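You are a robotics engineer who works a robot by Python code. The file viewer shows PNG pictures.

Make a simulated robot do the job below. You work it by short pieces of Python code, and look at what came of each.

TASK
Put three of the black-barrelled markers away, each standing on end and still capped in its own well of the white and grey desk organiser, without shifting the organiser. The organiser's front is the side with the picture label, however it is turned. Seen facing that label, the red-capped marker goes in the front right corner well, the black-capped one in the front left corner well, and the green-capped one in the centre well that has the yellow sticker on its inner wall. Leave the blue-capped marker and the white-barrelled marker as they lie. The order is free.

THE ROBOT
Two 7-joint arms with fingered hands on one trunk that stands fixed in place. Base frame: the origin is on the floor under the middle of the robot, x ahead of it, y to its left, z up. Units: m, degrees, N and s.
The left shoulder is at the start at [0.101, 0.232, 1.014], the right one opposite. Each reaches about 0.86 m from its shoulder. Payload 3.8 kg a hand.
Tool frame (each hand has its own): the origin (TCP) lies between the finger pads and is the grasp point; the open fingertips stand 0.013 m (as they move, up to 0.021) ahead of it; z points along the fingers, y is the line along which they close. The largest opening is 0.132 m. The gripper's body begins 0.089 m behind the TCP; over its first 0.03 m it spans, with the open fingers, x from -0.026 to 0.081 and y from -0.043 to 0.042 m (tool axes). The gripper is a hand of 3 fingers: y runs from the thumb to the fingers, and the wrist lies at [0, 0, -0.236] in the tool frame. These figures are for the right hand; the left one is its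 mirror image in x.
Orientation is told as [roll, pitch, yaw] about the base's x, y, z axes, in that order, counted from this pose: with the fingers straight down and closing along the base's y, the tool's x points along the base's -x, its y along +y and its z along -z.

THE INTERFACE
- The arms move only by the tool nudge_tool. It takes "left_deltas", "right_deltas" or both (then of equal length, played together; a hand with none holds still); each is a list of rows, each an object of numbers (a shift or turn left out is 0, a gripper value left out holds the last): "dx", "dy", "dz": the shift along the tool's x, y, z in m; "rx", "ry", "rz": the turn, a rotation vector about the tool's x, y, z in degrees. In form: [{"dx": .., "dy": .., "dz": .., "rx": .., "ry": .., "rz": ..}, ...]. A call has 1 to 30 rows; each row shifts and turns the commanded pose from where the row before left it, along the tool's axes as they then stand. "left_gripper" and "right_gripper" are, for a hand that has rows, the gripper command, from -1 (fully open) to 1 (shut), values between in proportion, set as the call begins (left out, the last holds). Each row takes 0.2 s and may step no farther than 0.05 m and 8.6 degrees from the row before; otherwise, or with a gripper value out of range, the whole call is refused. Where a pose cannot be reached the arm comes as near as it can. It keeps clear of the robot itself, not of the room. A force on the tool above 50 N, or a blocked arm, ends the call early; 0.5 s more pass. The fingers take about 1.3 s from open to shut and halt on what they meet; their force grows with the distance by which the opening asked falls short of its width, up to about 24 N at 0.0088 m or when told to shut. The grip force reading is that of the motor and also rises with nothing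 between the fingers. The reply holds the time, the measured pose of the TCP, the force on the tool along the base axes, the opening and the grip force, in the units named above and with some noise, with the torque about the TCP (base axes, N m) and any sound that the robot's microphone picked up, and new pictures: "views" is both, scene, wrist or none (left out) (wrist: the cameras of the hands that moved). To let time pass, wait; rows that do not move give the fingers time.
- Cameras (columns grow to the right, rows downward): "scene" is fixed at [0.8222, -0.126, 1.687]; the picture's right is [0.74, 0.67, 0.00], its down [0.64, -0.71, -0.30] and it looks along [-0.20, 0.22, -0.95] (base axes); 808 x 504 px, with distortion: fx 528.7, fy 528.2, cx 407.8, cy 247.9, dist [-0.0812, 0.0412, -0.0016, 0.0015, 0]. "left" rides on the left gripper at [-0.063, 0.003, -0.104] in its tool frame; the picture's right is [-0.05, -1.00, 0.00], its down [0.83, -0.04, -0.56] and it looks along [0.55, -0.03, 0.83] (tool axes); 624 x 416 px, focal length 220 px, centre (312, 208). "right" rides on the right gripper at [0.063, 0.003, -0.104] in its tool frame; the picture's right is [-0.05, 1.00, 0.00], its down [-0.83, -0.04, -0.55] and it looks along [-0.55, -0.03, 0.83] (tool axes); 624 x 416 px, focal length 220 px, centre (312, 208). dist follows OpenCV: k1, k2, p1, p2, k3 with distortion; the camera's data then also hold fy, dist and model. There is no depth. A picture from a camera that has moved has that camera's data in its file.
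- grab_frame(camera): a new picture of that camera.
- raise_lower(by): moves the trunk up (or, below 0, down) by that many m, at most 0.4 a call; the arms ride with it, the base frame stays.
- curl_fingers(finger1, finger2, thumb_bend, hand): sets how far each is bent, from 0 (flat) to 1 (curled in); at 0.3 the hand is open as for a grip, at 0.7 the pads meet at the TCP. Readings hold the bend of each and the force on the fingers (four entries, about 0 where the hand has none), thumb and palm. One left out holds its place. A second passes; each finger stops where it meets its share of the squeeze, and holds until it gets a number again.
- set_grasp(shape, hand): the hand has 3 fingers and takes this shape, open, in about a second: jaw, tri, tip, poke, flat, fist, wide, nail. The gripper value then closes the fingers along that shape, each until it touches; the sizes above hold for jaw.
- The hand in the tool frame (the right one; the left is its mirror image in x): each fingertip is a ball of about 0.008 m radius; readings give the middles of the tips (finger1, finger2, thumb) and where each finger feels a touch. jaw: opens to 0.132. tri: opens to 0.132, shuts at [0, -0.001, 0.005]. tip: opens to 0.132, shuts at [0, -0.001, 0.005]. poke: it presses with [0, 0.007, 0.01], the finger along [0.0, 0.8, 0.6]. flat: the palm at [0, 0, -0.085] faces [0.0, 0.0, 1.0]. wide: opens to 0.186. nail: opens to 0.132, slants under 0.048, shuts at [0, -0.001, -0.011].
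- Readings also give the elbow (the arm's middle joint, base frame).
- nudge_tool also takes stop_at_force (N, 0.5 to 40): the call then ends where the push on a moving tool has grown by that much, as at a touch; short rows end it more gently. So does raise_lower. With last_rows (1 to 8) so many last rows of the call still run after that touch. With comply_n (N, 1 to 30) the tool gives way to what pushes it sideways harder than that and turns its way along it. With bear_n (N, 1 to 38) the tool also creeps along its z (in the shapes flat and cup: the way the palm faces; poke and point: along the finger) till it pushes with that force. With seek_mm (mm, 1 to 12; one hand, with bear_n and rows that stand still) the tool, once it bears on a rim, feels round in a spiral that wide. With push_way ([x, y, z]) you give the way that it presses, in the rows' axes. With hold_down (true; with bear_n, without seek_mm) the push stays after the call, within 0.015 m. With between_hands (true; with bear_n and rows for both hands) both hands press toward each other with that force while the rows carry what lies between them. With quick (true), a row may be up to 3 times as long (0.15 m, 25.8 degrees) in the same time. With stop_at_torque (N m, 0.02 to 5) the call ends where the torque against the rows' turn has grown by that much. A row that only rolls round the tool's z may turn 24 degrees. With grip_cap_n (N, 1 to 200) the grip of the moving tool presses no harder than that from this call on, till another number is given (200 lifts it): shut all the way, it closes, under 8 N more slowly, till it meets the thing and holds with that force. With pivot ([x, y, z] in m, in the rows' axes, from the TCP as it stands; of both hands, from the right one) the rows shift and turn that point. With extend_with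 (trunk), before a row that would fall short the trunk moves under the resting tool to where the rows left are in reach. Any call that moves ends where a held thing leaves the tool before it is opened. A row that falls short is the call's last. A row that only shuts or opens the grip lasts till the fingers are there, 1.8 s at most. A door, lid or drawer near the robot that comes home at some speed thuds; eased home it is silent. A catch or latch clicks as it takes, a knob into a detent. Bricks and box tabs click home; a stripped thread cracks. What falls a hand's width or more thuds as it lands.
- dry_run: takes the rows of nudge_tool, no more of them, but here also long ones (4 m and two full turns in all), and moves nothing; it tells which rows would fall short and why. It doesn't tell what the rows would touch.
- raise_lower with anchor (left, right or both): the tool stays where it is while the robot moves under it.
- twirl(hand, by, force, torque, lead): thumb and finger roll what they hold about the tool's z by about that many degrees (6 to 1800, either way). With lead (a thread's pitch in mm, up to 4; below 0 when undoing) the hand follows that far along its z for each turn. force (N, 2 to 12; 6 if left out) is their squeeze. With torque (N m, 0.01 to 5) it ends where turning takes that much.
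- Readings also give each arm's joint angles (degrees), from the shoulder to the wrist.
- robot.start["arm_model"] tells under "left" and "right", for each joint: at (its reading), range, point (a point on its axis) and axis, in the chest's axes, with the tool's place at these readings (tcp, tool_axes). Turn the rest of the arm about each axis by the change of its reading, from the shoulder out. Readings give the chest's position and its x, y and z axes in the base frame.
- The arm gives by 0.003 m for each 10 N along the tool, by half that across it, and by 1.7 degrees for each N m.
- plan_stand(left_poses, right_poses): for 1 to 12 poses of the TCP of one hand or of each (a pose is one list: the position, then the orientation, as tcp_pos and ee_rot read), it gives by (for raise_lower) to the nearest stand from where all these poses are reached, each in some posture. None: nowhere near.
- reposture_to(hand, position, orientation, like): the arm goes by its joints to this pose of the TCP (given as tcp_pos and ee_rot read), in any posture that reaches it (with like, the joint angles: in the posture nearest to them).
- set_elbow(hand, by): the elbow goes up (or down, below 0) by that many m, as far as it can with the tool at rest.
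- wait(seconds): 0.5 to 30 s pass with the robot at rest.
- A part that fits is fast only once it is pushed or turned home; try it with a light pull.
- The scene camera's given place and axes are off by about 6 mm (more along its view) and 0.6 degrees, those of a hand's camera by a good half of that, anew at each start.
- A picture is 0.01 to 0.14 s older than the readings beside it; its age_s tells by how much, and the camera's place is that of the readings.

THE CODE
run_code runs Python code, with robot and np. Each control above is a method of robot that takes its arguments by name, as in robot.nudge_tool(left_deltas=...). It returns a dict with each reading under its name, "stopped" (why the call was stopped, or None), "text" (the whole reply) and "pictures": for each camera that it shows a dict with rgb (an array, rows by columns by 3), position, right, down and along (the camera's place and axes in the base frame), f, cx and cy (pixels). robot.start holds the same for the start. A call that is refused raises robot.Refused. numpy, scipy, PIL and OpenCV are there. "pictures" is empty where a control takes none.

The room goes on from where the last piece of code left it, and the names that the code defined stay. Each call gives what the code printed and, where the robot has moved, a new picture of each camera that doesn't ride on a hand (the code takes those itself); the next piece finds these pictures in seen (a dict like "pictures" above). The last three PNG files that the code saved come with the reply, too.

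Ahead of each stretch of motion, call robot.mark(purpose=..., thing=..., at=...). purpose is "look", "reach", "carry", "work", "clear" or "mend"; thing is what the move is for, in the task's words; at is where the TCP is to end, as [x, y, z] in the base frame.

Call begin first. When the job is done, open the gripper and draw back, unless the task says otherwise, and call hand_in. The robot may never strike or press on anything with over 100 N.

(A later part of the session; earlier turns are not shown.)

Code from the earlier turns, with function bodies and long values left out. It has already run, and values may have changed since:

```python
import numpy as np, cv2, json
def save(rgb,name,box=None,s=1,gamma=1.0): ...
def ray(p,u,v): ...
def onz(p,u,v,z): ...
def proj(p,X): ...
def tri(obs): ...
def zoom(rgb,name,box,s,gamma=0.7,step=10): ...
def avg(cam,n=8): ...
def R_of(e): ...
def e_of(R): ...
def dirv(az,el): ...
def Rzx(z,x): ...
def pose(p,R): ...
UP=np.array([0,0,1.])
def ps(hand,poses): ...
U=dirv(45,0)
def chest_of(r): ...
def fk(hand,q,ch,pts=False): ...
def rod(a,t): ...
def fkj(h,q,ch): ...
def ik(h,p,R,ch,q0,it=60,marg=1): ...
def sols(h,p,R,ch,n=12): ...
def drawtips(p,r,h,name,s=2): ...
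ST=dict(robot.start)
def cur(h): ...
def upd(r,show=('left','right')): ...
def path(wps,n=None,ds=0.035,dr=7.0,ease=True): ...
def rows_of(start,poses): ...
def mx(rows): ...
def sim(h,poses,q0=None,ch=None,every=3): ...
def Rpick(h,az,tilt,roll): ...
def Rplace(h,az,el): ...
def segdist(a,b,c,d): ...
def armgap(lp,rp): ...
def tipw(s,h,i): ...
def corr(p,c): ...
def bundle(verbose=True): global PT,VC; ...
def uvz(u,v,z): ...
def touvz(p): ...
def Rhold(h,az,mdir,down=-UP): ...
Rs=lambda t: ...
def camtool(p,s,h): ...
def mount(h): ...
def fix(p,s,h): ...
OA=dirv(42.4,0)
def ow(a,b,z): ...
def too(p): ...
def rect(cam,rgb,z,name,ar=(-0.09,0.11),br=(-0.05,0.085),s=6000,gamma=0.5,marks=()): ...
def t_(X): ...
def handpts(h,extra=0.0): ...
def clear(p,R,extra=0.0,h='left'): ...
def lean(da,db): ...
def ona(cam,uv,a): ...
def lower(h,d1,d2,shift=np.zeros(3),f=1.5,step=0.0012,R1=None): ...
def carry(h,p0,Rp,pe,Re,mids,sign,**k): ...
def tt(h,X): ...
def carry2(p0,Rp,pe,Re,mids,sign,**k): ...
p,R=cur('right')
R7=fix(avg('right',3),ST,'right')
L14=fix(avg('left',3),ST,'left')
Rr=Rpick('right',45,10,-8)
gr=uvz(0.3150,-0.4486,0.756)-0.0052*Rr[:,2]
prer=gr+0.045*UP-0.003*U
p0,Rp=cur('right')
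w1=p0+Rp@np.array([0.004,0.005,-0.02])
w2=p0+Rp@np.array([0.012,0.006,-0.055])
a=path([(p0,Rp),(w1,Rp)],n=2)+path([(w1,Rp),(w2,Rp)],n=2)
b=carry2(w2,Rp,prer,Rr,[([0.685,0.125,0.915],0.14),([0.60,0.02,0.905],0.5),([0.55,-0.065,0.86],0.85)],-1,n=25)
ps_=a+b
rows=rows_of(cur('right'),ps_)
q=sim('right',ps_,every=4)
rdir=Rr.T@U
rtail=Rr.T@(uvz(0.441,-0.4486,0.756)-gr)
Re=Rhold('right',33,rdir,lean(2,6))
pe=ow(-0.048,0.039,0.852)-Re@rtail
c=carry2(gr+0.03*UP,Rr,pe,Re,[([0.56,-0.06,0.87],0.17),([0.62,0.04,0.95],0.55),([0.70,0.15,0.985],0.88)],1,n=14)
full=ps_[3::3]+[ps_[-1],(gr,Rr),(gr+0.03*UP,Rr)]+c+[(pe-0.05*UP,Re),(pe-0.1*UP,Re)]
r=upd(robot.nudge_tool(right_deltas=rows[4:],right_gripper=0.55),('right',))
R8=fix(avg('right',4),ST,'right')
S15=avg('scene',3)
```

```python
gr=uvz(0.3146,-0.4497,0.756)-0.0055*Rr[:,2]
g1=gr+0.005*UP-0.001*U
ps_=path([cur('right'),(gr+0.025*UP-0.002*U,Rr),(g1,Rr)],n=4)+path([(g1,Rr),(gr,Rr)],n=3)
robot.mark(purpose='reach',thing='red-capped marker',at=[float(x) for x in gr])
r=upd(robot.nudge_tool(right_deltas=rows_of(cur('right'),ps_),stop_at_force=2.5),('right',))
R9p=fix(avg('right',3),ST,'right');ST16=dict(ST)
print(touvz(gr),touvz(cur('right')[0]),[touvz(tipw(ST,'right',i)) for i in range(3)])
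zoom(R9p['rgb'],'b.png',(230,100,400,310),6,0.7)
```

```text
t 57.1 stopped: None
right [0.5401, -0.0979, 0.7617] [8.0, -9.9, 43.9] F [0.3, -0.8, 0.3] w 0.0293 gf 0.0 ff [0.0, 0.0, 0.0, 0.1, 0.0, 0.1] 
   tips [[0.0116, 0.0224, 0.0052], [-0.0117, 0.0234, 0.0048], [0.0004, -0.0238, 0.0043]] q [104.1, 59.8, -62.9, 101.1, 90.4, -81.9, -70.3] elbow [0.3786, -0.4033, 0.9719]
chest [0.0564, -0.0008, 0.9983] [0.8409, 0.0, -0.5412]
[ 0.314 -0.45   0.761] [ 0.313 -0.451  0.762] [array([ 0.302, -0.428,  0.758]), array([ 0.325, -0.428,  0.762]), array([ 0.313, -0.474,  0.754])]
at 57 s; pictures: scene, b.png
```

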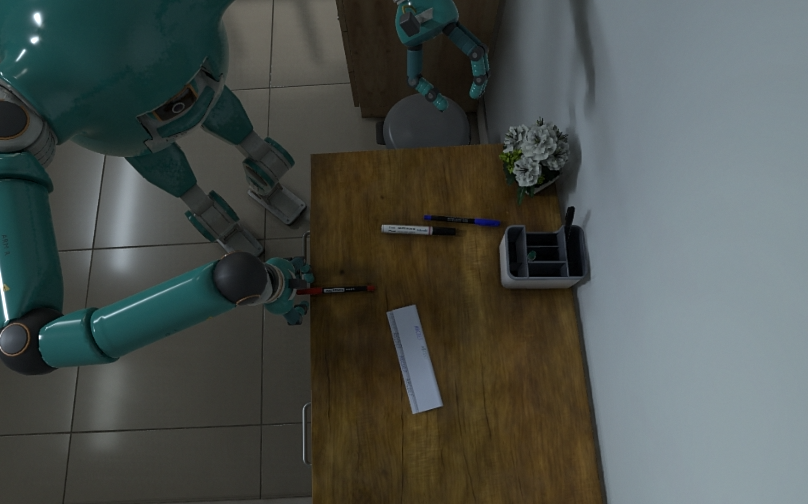

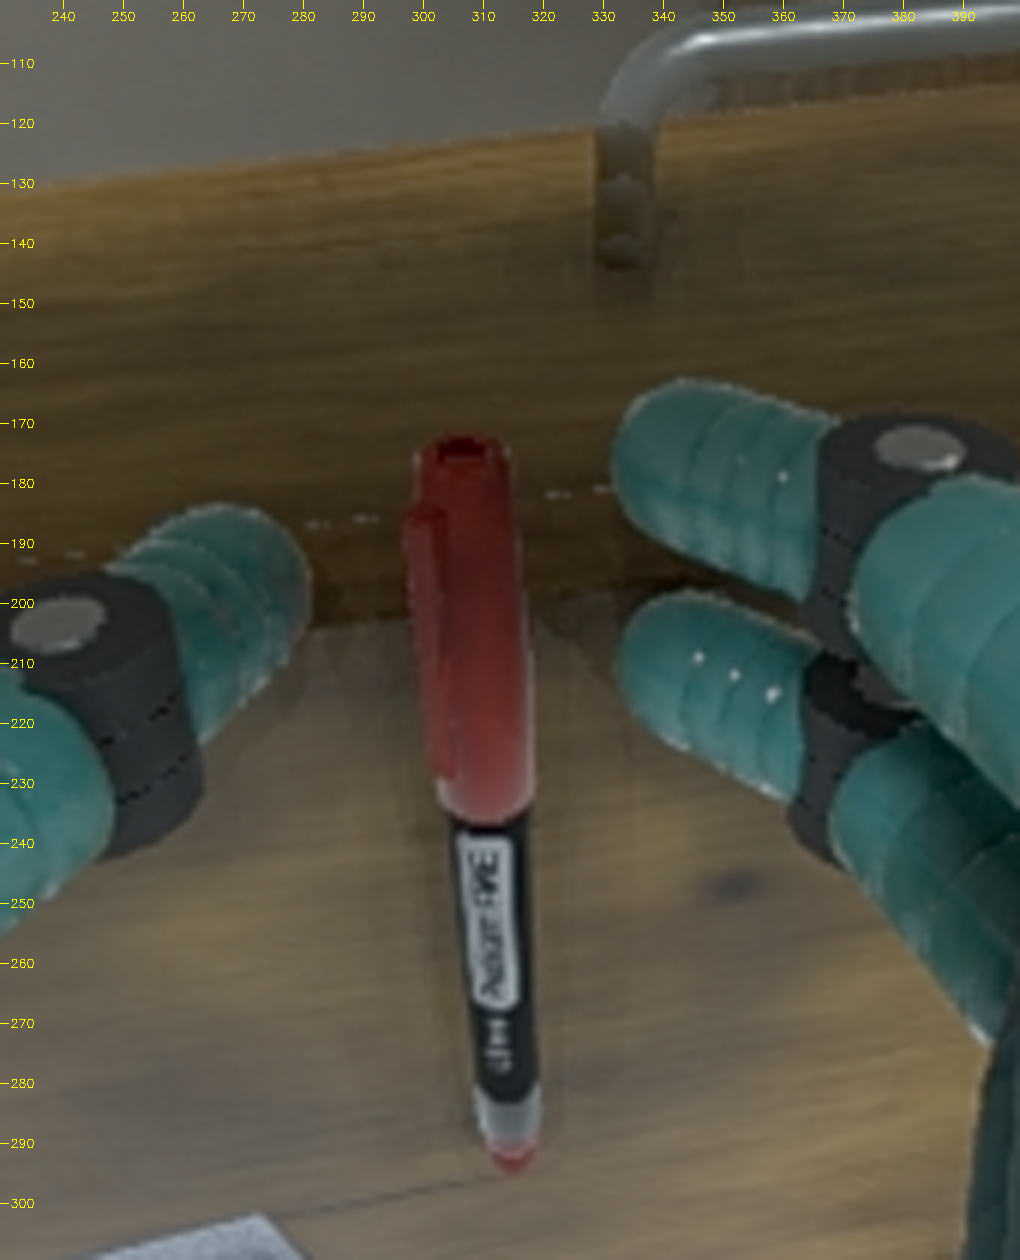

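```python
p,R=cur('right')
robot.mark(purpose='reach',thing='red-capped marker',at=[float(x) for x in p+0.0022*U])
r=robot.nudge_tool(right_deltas=rows_of((p,R),[(p+0.0022*U,R)]))
print(touvz(np.array(r['right_tcp_pos'])),r['right_finger forces'])
r=upd(robot.nudge_tool(right_deltas=[dict()],right_gripper=1,grip_cap_n=10),('right',))
print(r.get('right_touch'),r.get('right_mean force'))
R10=fix(avg('right',3),ST,'right');ST17=dict(ST)
zoom(R10['rgb'],'b.png',(230,100,400,310),6,0.7)
```

```text
[ 0.315 -0.451  0.761] [0.1, 0.0, 0.1, 0.0, 0.7, 0.0]
t 59.5 stopped: None
right [0.5419, -0.0958, 0.7616] [8.0, -10.0, 43.9] F [-0.9, 1.2, 0.6] w 0.007 gf 10.0 ff [4.6, 4.4, 0.0, 0.0, 9.3, 0.0] 
   tips [[0.0128, 0.01, 0.0052], [-0.0115, 0.0109, 0.0044], [0.0004, -0.0122, 0.0043]] q [104.3, 59.4, -63.8, 100.4, 90.5, -81.2, -70.6] elbow [0.3787, -0.4026, 0.9772]
chest [0.0549, -0.0005, 1.0001] [0.8427, 0.0, -0.5384]
[[0.0108, 0.0037, 0.0036], [-0.0119, 0.0051, 0.0056], [0.0001, -0.006, 0.0037]] [-0.25, -0.25, 0.24]
at 59 s; pictures: scene, b.png
```

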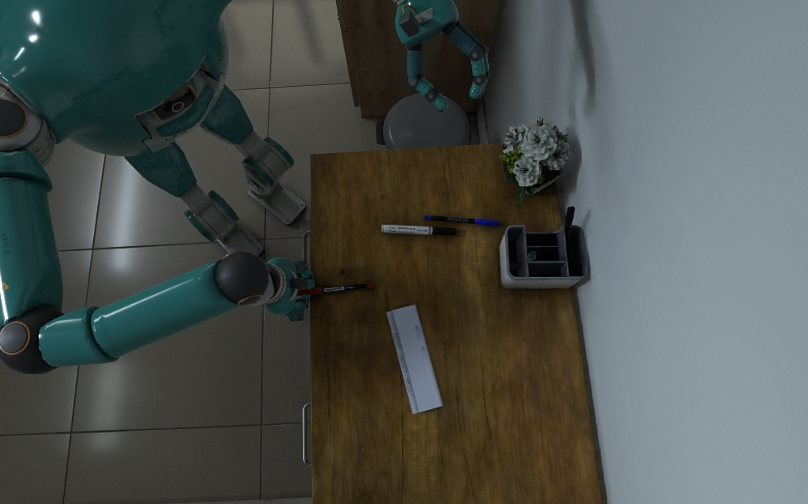

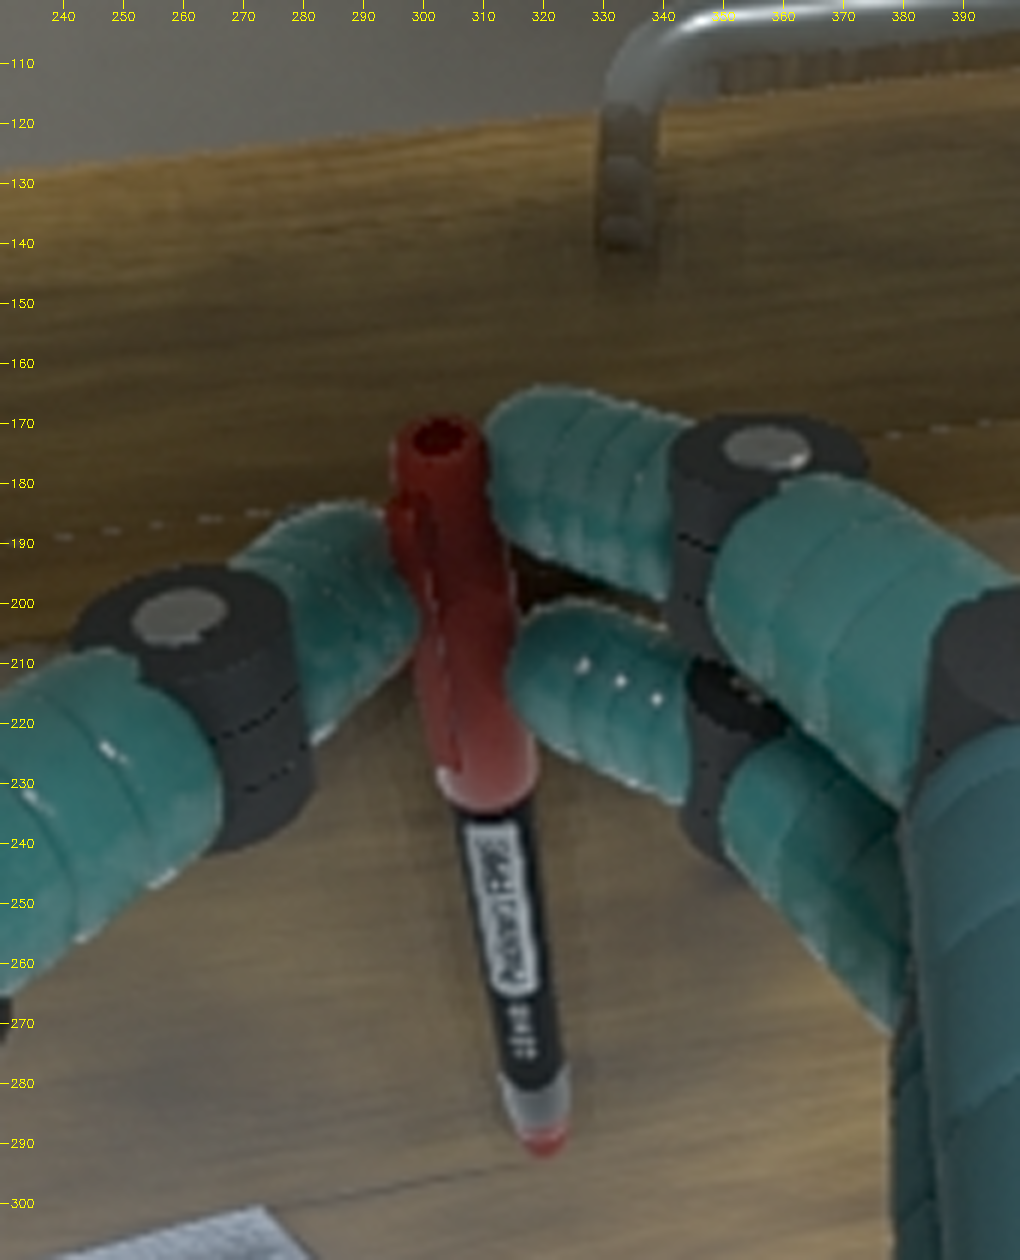

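```python
cR=corr(R10,'right');Xt=onz(cR,320,290,0.756);Xc=onz(cR,302.5,172.5,0.756)
rtail=tt('right',Xt);rcap=tt('right',Xc);print(rtail,rcap,np.linalg.norm(rtail-rcap))
rtail=rcap+(rtail-rcap)*0.141/np.linalg.norm(rtail-rcap)+np.array([0.0007,0,0.003])   # the other two crept this way
rdir=(rtail-rcap)/np.linalg.norm(rtail-rcap);print(rtail,rdir)
Re=Rhold('right',33,rdir,lean(2,6));pe=ow(-0.048,0.040,0.852)-Re@rtail
p0,Rp=cur('right')
ps_=[(p0+0.004*UP-0.0005*U,Rp),(p0+0.015*UP-0.001*U,Rp)]
ps_+=carry2(p0+0.015*UP-0.001*U,Rp,pe,Re,[([0.555,-0.065,0.86],0.14),([0.62,0.04,0.955],0.55),([0.70,0.15,0.99],0.88)],1,n=25)
full=ps_+path([(pe,Re),(pe-0.1*UP,Re)],n=3);rows=rows_of(cur('right'),full);print(mx(rows[:-3]),pe,e_of(Re))
print([(p+R@rtail) for p,R in ps_[::3]],min(armgap([cur('left')]*len(full),full)),clear(pe-0.099*UP,Re,0.015))
sim('right',full,every=6)
d=robot.dry_run(right_deltas=rows)['text'];print(d)
if 'every row is in reach' in d and mx(rows[:-3])[2]<8.5:
    robot.mark(purpose='carry',thing='red-capped marker',at=[float(x) for x in pe])
    r=upd(robot.nudge_tool(right_deltas=rows[:-3]),('right',));print(r.get('right_touch'))
    R11=fix(avg('right',4),ST,'right');ST18=dict(ST);S18=avg('scene',4);L18=fix(avg('left',4),ST,'left')
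    zoom(R11['rgb'],'a.png',(220,140,400,380),5,0.55);zoom(S18['rgb'],'b.png',(460,160,600,300),7,0.5);zoom(L18['rgb'],'c.png',(220,50,370,180),7,0.6)
    p,R=cur('right');X=p+R@rtail;print(too(X),proj(corr(R11,'right'),X),proj(VC['S0'],X),proj(corr(L18,'left'),X))
```

```text
[-0.121  0.005  0.028] [ 0.017 -0.002  0.002] 0.14075261050211424
[-0.12   0.005  0.031] [-0.978  0.048  0.203]
(27, np.float64(0.032), np.float64(7.6)) [0.76  0.218 0.976] [  15.55    76.886 -132.459]
[array([ 0.624, -0.004,  0.757]), array([0.618, 0.015, 0.801]), array([0.604, 0.059, 0.851]), array([0.594, 0.092, 0.868]), array([0.592, 0.115, 0.873]), array([0.601, 0.131, 0.87 ]), array([0.624, 0.141, 0.869]), array([0.664, 0.155, 0.869]), array([0.732, 0.187, 0.86 ])] 0.127 {'blossom': np.float64(0.011), 'wall': np.float64(0.102), 'rim': np.float64(0.024)}
0 [ 0.542 -0.096  0.766] err 0.0 [105.  60. -64. 100.  91. -81. -71.] elbow [ 0.379 -0.402  0.979] wrist [ 0.535 -0.148  0.996]
6 [ 0.56  -0.056  0.874] err 0.0 [123.  50. -67.  98.  85. -97. -85.] elbow [ 0.408 -0.331  1.051] wrist [ 0.504 -0.052  1.103]
12 [0.599 0.008 0.937] err 0.0 [ 136.   39.  -77.   96.   67.  -98. -113.] elbow [ 0.412 -0.255  1.101] wrist [0.453 0.04  1.12 ]
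18 [0.649 0.082 0.976] err 0.0 [ 141.   35.  -88.   96.   47.  -82. -142.] elbow [ 0.406 -0.225  1.121] wrist [0.44  0.07  1.087]
24 [0.731 0.186 0.984] err 0.0002 [ 140.   27.  -99.   74.   30.  -44. -171.] elbow [ 0.408 -0.184  1.103] wrist [0.526 0.084 1.041]
29 [0.76  0.218 0.876] err 0.0 [ 130.   16. -106.   57.   11.  -31. -162.] elbow [ 0.412 -0.141  1.027] wrist [0.563 0.097 0.927]
every row is in reach
right fingertips at the last pose, as now bent (base frame): [[0.772, 0.215, 0.886], [0.769, 0.209, 0.863], [0.758, 0.23, 0.873]]
t 65.4 stopped: None
right [0.7593, 0.2158, 0.9748] [17.5, 76.9, -130.9] F [-0.6, 0.2, -0.2] w 0.0065 gf 9.7 ff [5.1, 3.0, 0.0, 0.0, 8.6, 0.1] 
   tips [[0.0128, 0.01, 0.0052], [-0.0113, 0.0102, 0.0047], [0.0004, -0.0122, 0.0043]] q [146.9, 17.0, -119.3, 59.3, 28.7, -26.0, -159.9] elbow [0.3903, -0.13, 1.1166]
chest [0.0549, -0.0005, 0.9997] [0.8425, 0.0, -0.5387]
[[0.0103, 0.0029, 0.0041], [-0.0105, 0.0048, 0.0066], [0.0008, -0.006, 0.0045]]
[-0.049  0.038  0.851] [[319.898 287.068]] [[518.132 236.549]] [[317.337 124.267]]
at 65 s; pictures: scene, a.png, b.png, c.png
```

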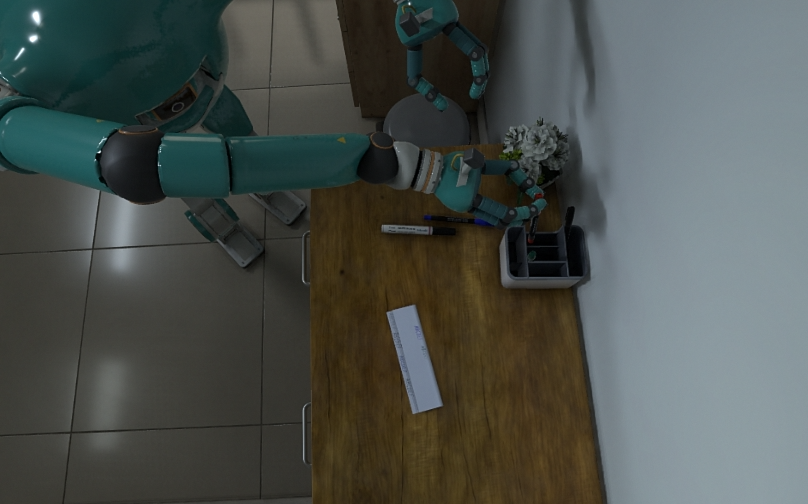

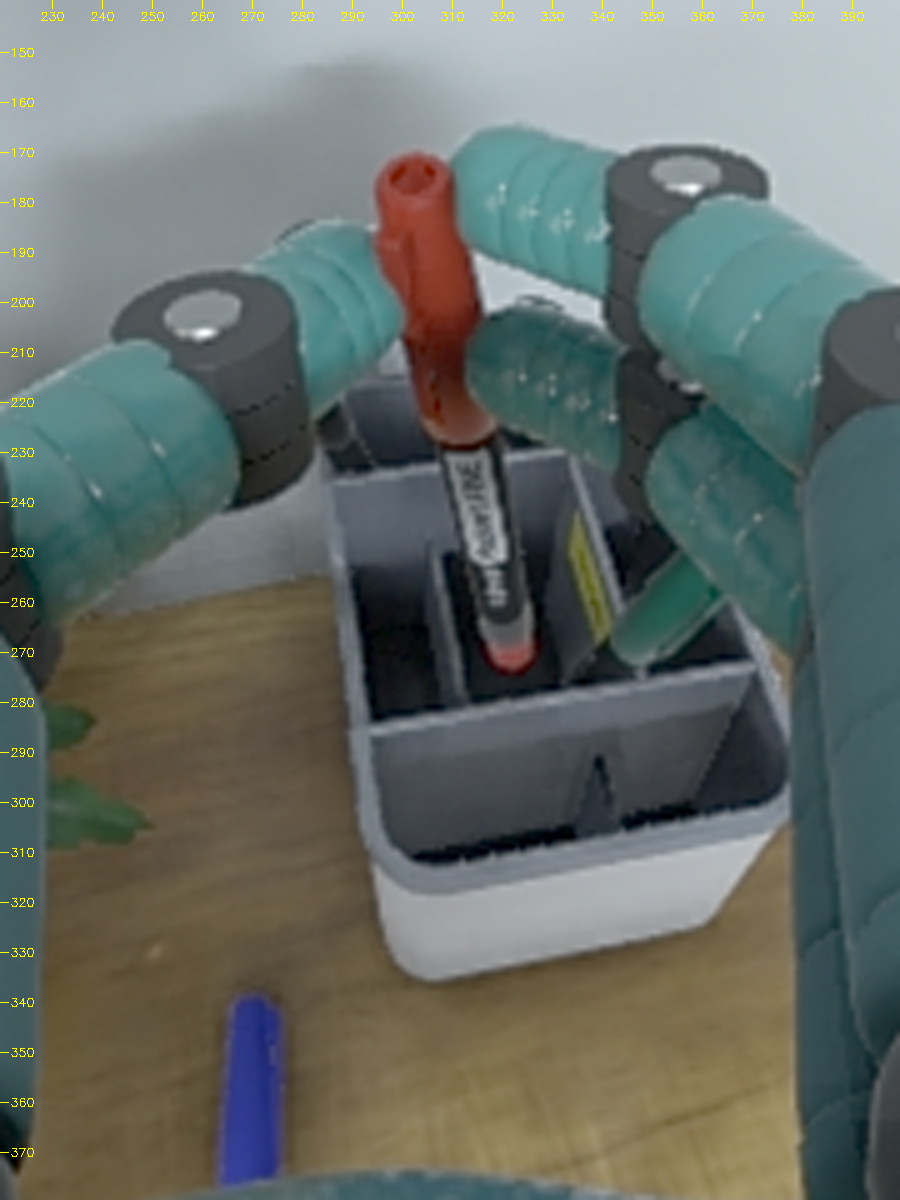

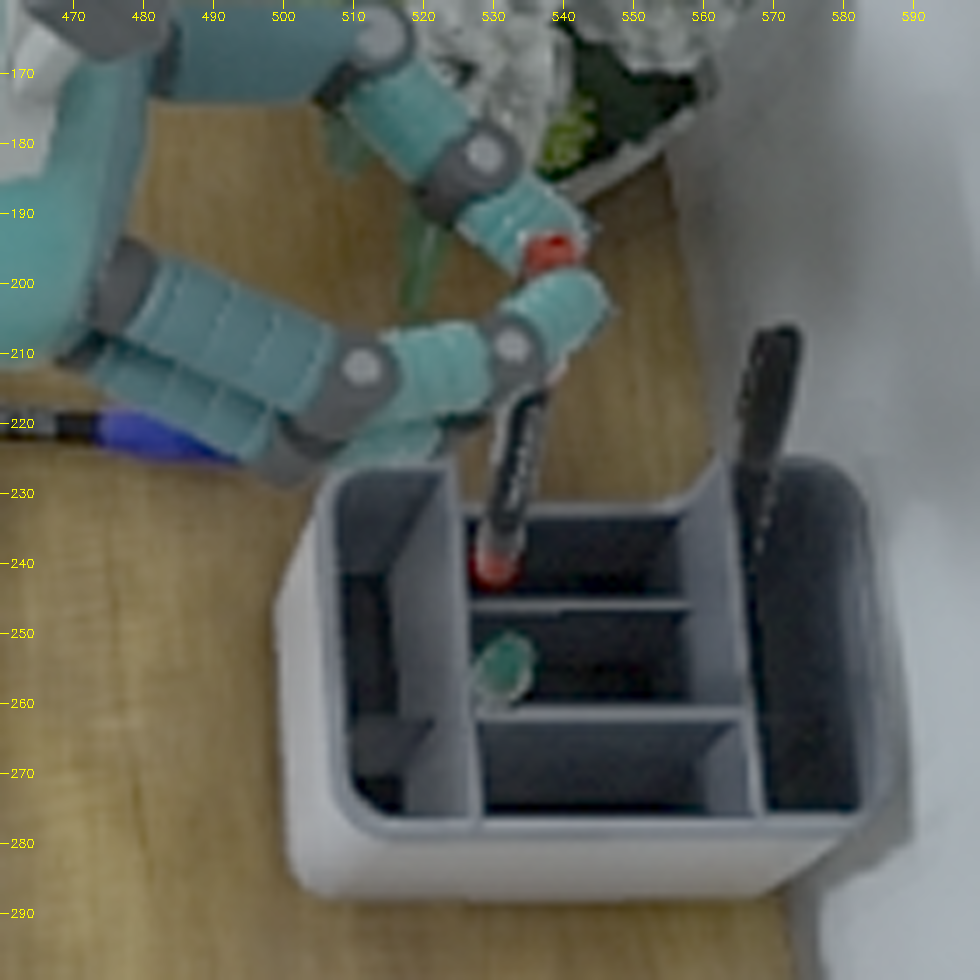

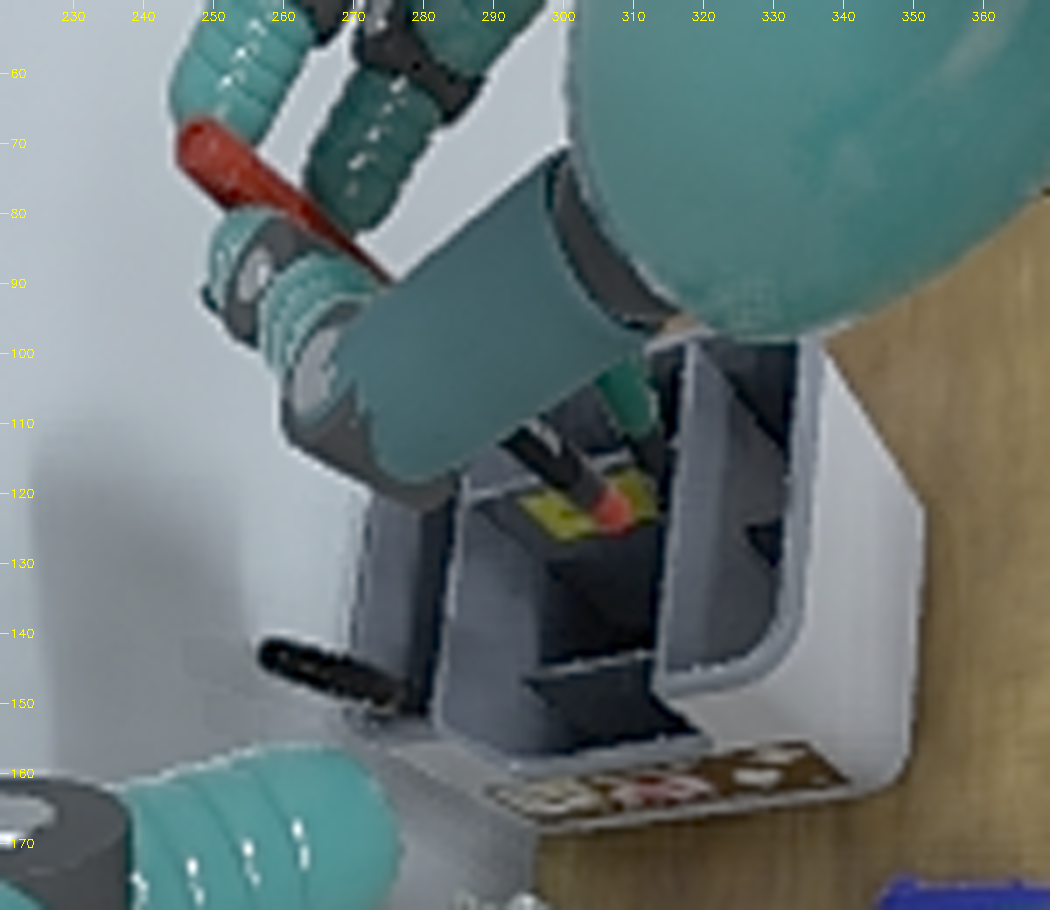

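```python
cR=corr(R11,'right');cL=VC['L12']
Xt,e=tri([(cR,322,272),(VC['S0'],530.3,241.5),(cL,307.5,123.5)]);Xc,e2=tri([(cR,302.5,174.7),(VC['S0'],538.3,195),(cL,248,69.5)])
rtail=tt('right',Xt);rcap=tt('right',Xc);rdir=(rtail-rcap)/np.linalg.norm(rtail-rcap)
print(too(Xt),too(Xc),e,e2,rtail,rcap,np.linalg.norm(Xt-Xc),rdir,np.degrees(np.arcsin(rdir[2])))
zoom(R11['rgb'],'a.png',(270,155,360,300),9,0.6)
p0,Rp=cur('right')
for az in (33,):
    Re=Rhold('right',az,rdir,lean(1,6));pe=ow(-0.051,0.040,0.845)-Re@rtail
    ps_=path([(p0,Rp),(pe,Re)],n=3);full=ps_+path([(pe,Re),(pe-0.092*UP,Re)],n=3)
    print(pe,e_of(Re),[too(p+R@rtail) for p,R in full],clear(*full[-1],0.015));sim('right',full,every=1)
    print(robot.dry_run(right_deltas=rows_of((p0,Rp),full))['text'])
```

```text
[-0.03   0.03   0.849] [-0.046  0.054  0.991] [0.0026417798177922392, 0.0011695639347614913, 0.0016517490057407496] [0.0003606306611148322, 0.00021176995980626037, 0.00021606676511717255] [-0.119  0.009  0.052] [ 0.017 -0.002  0.001] 0.145350896434411 [-0.934  0.07   0.351] 20.538632405460906
[0.754 0.215 0.974] [   5.909   69.465 -142.967] [array([-0.037,  0.034,  0.847]), array([-0.044,  0.037,  0.846]), array([-0.051,  0.04 ,  0.845]), array([-0.051,  0.04 ,  0.814]), array([-0.051,  0.04 ,  0.784]), array([-0.051,  0.04 ,  0.753])] {'blossom': np.float64(0.015), 'wall': np.float64(0.107), 'rim': np.float64(0.028)}
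0 [0.758 0.215 0.975] err 0.0001 [ 149.   16. -122.   59.   37.  -24. -163.] elbow [ 0.384 -0.124  1.127] wrist [0.562 0.098 1.036]
1 [0.756 0.215 0.974] err 0.0002 [ 152.   15. -126.   58.   46.  -21. -167.] elbow [ 0.377 -0.117  1.136] wrist [0.563 0.1   1.046]
2 [0.754 0.215 0.974] err 0.0001 [ 155.   12. -133.   57.   59.  -17. -171.] elbow [ 0.365 -0.103  1.147] wrist [0.564 0.102 1.056]
3 [0.754 0.215 0.943] err 0.0 [ 151.   13. -130.   58.   49.  -19. -165.] elbow [ 0.376 -0.107  1.128] wrist [0.564 0.102 1.026]
4 [0.754 0.215 0.913] err 0.0 [ 147.   13. -127.   58.   41.  -22. -161.] elbow [ 0.385 -0.11   1.107] wrist [0.564 0.102 0.995]
5 [0.754 0.215 0.882] err 0.0 [ 143.   12. -125.   57.   35.  -24. -159.] elbow [ 0.392 -0.111  1.085] wrist [0.564 0.102 0.964]
every row is in reach
right fingertips at the last pose, as now bent (base frame): [[0.768, 0.215, 0.892], [0.761, 0.208, 0.87], [0.753, 0.23, 0.88]]
at 65 s; pictures: scene, a.png
```

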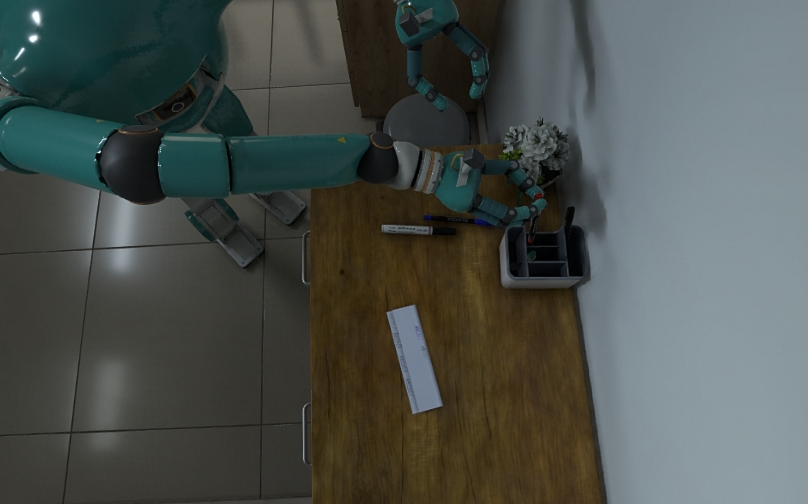

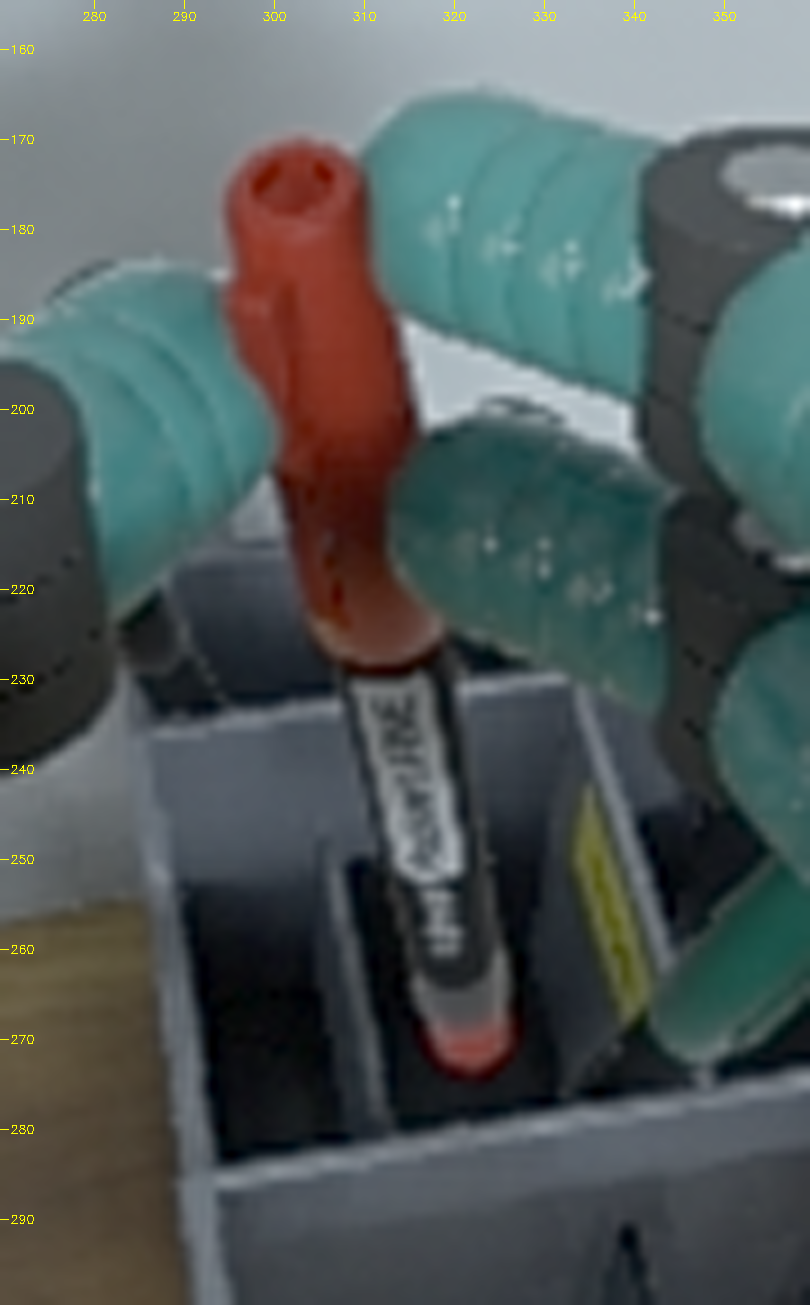

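```python
rtail=rcap+0.1415*rdir
Re=Rhold('right',33,rdir,lean(1,6));pe=ow(-0.052,0.041,0.843)-Re@rtail
ps_=path([(p0,Rp),(pe,Re)],n=3)
robot.mark(purpose='carry',thing='red-capped marker',at=[float(x) for x in pe])
r=upd(robot.nudge_tool(right_deltas=rows_of((p0,Rp),ps_)),('right',));print(r.get('right_touch'))
R12=fix(avg('right',2),ST,'right');S19=avg('scene',2);L19=fix(avg('left',2),ST,'left')
zoom(R12['rgb'],'a.png',(260,150,390,330),7,0.55);zoom(S19['rgb'],'b.png',(470,170,590,290),8,0.5);zoom(L19['rgb'],'c.png',(230,50,370,180),7,0.6)
p,R=cur('right');X=p+R@rtail;print(too(X),proj(corr(R12,'right'),X),proj(VC['S0'],X),proj(VC['L12'],X))
```

```text
t 66.5 stopped: None
right [0.7547, 0.2164, 0.9692] [4.7, 69.1, -144.2] F [-0.3, 0.0, 0.2] w 0.0065 gf 9.8 ff [5.2, 3.0, 0.0, 0.0, 8.7, 0.0] 
   tips [[0.0128, 0.01, 0.0052], [-0.0113, 0.0102, 0.0047], [0.0004, -0.0122, 0.0043]] q [153.4, 13.2, -129.9, 56.5, 58.7, -17.8, -173.6] elbow [0.37, -0.106, 1.1414]
chest [0.0549, -0.0005, 0.9997] [0.8425, 0.0, -0.5387]
[[0.01, 0.0048, 0.0037], [-0.0111, 0.0046, 0.0075], [0.0011, -0.0063, 0.0038]]
[-0.05   0.042  0.844] [[322.47  268.281]] [[516.439 235.404]] [[320.081 129.703]]
at 67 s; pictures: scene, a.png, b.png, c.png
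```

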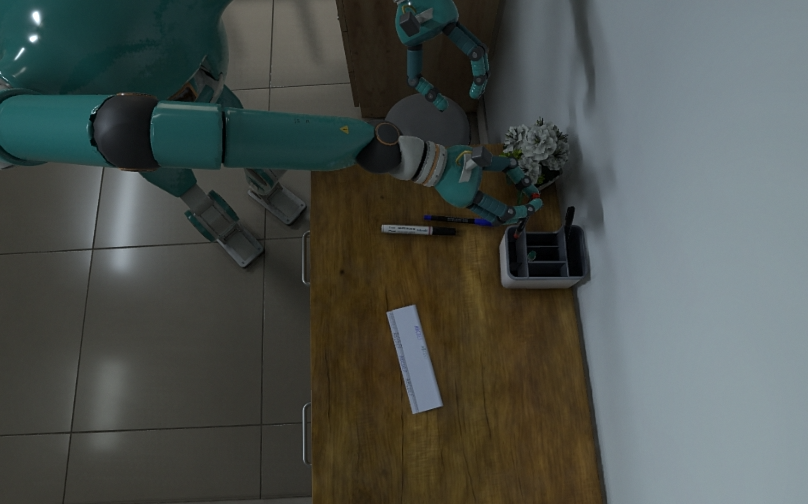

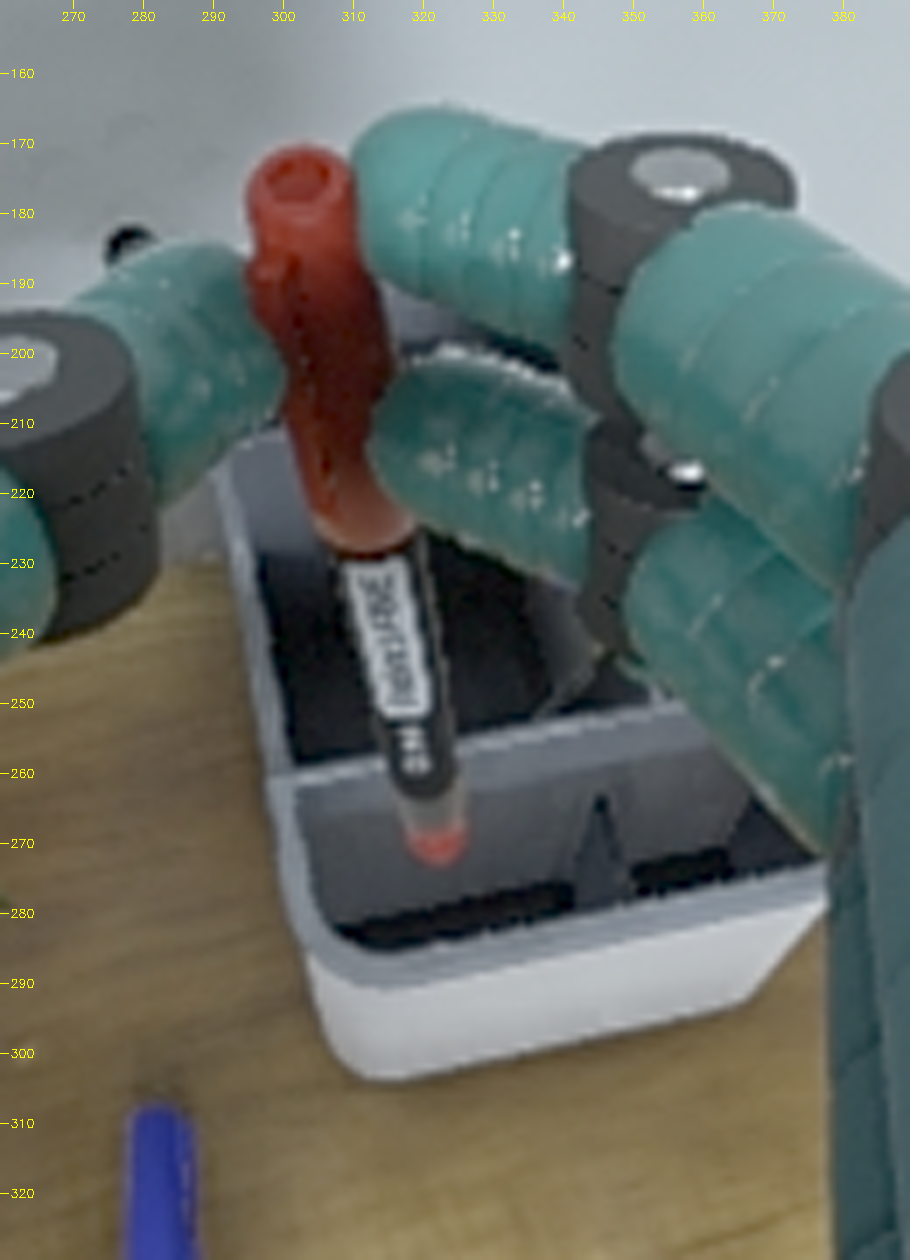

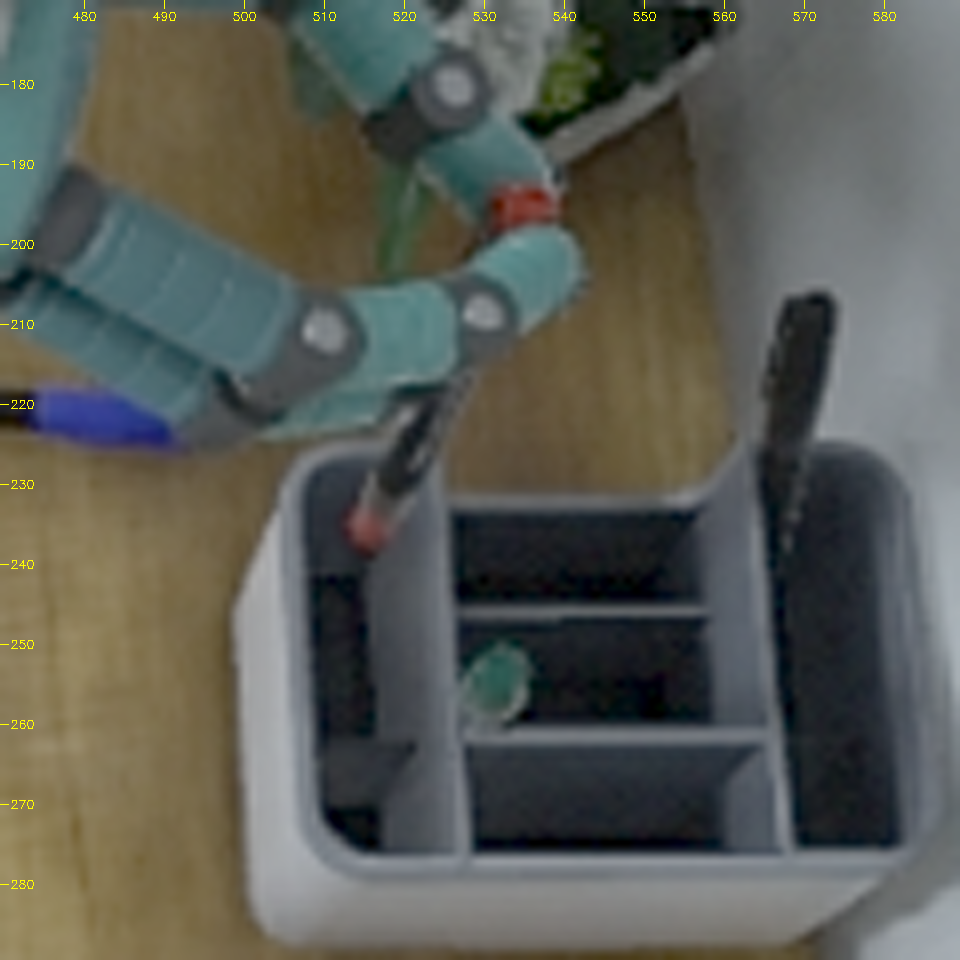

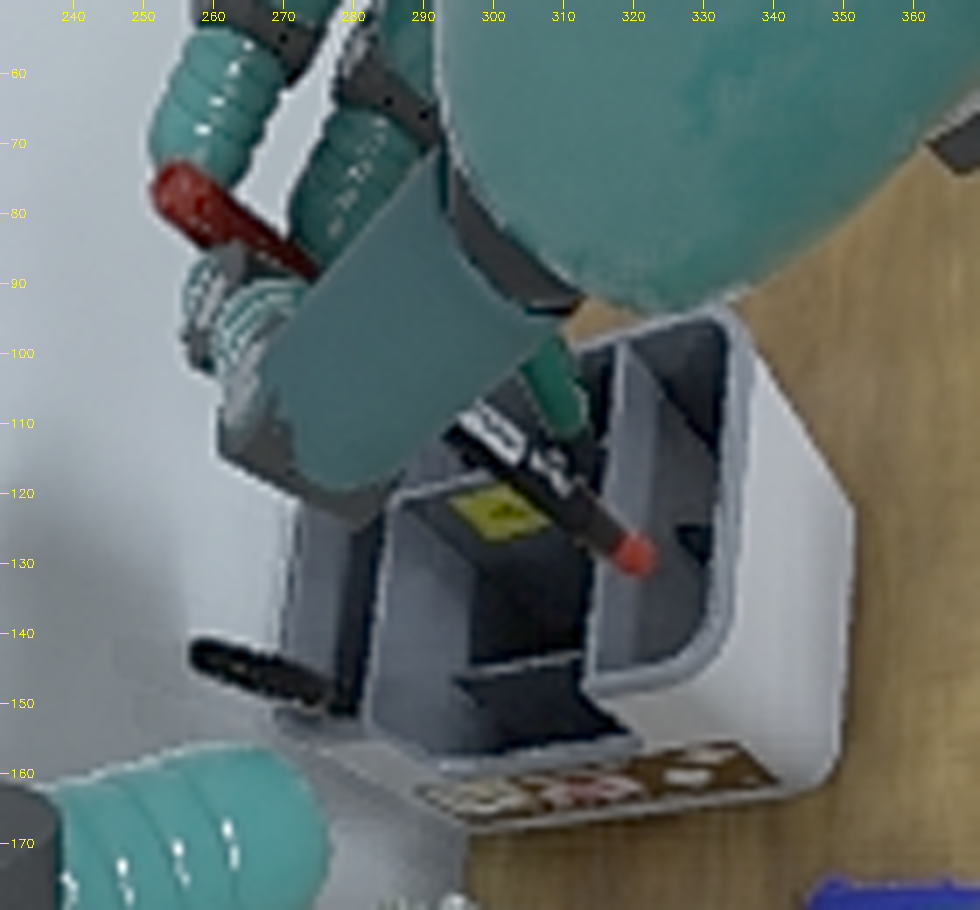

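```python
p,R=cur('right')
robot.mark(purpose='carry',thing='red-capped marker',at=[float(x) for x in p-0.09*UP+0.002*OA])
r=upd(lower('right',0.083,0.015,shift=0.002*OA),('right',));print(r.get('right_touch'))
R13=fix(avg('right',3),ST,'right');L20=fix(avg('left',3),ST,'left')
zoom(R13['rgb'],'a.png',(200,110,430,380),5,0.55);zoom(L20['rgb'],'c.png',(230,50,400,210),7,0.6)
p,R=cur('right');print(too(p+R@rtail),too(p),clear(p,R,0.018))
```

```text
t 72.0 stopped: stopped in row 15 (right hand): the force on the tool changed by as much as was asked; the commanded pose now lies on the row's line, as far along as the tool got
right [0.7564, 0.2166, 0.8805] [4.8, 69.1, -144.1] F [0.2, -0.5, 1.9] w 0.0065 gf 9.9 ff [5.2, 3.0, 0.0, 0.1, 8.8, 0.0] 
   tips [[0.0128, 0.01, 0.0052], [-0.0113, 0.0102, 0.0047], [0.0004, -0.0122, 0.0043]] q [141.8, 12.3, -123.8, 55.7, 36.0, -23.2, -161.3] elbow [0.393, -0.1116, 1.0779]
chest [0.0549, -0.0005, 0.9997] [0.8425, 0.0, -0.5387]
[[0.0106, 0.0045, 0.0048], [-0.0103, 0.0047, 0.0086], [0.0007, -0.0053, 0.0055]]
[-0.049  0.041  0.755] [-0.053  0.054  0.88 ] {'blossom': np.float64(0.011), 'wall': np.float64(0.104), 'rim': np.float64(0.027)}
at 72 s; pictures: scene, a.png, c.png
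```

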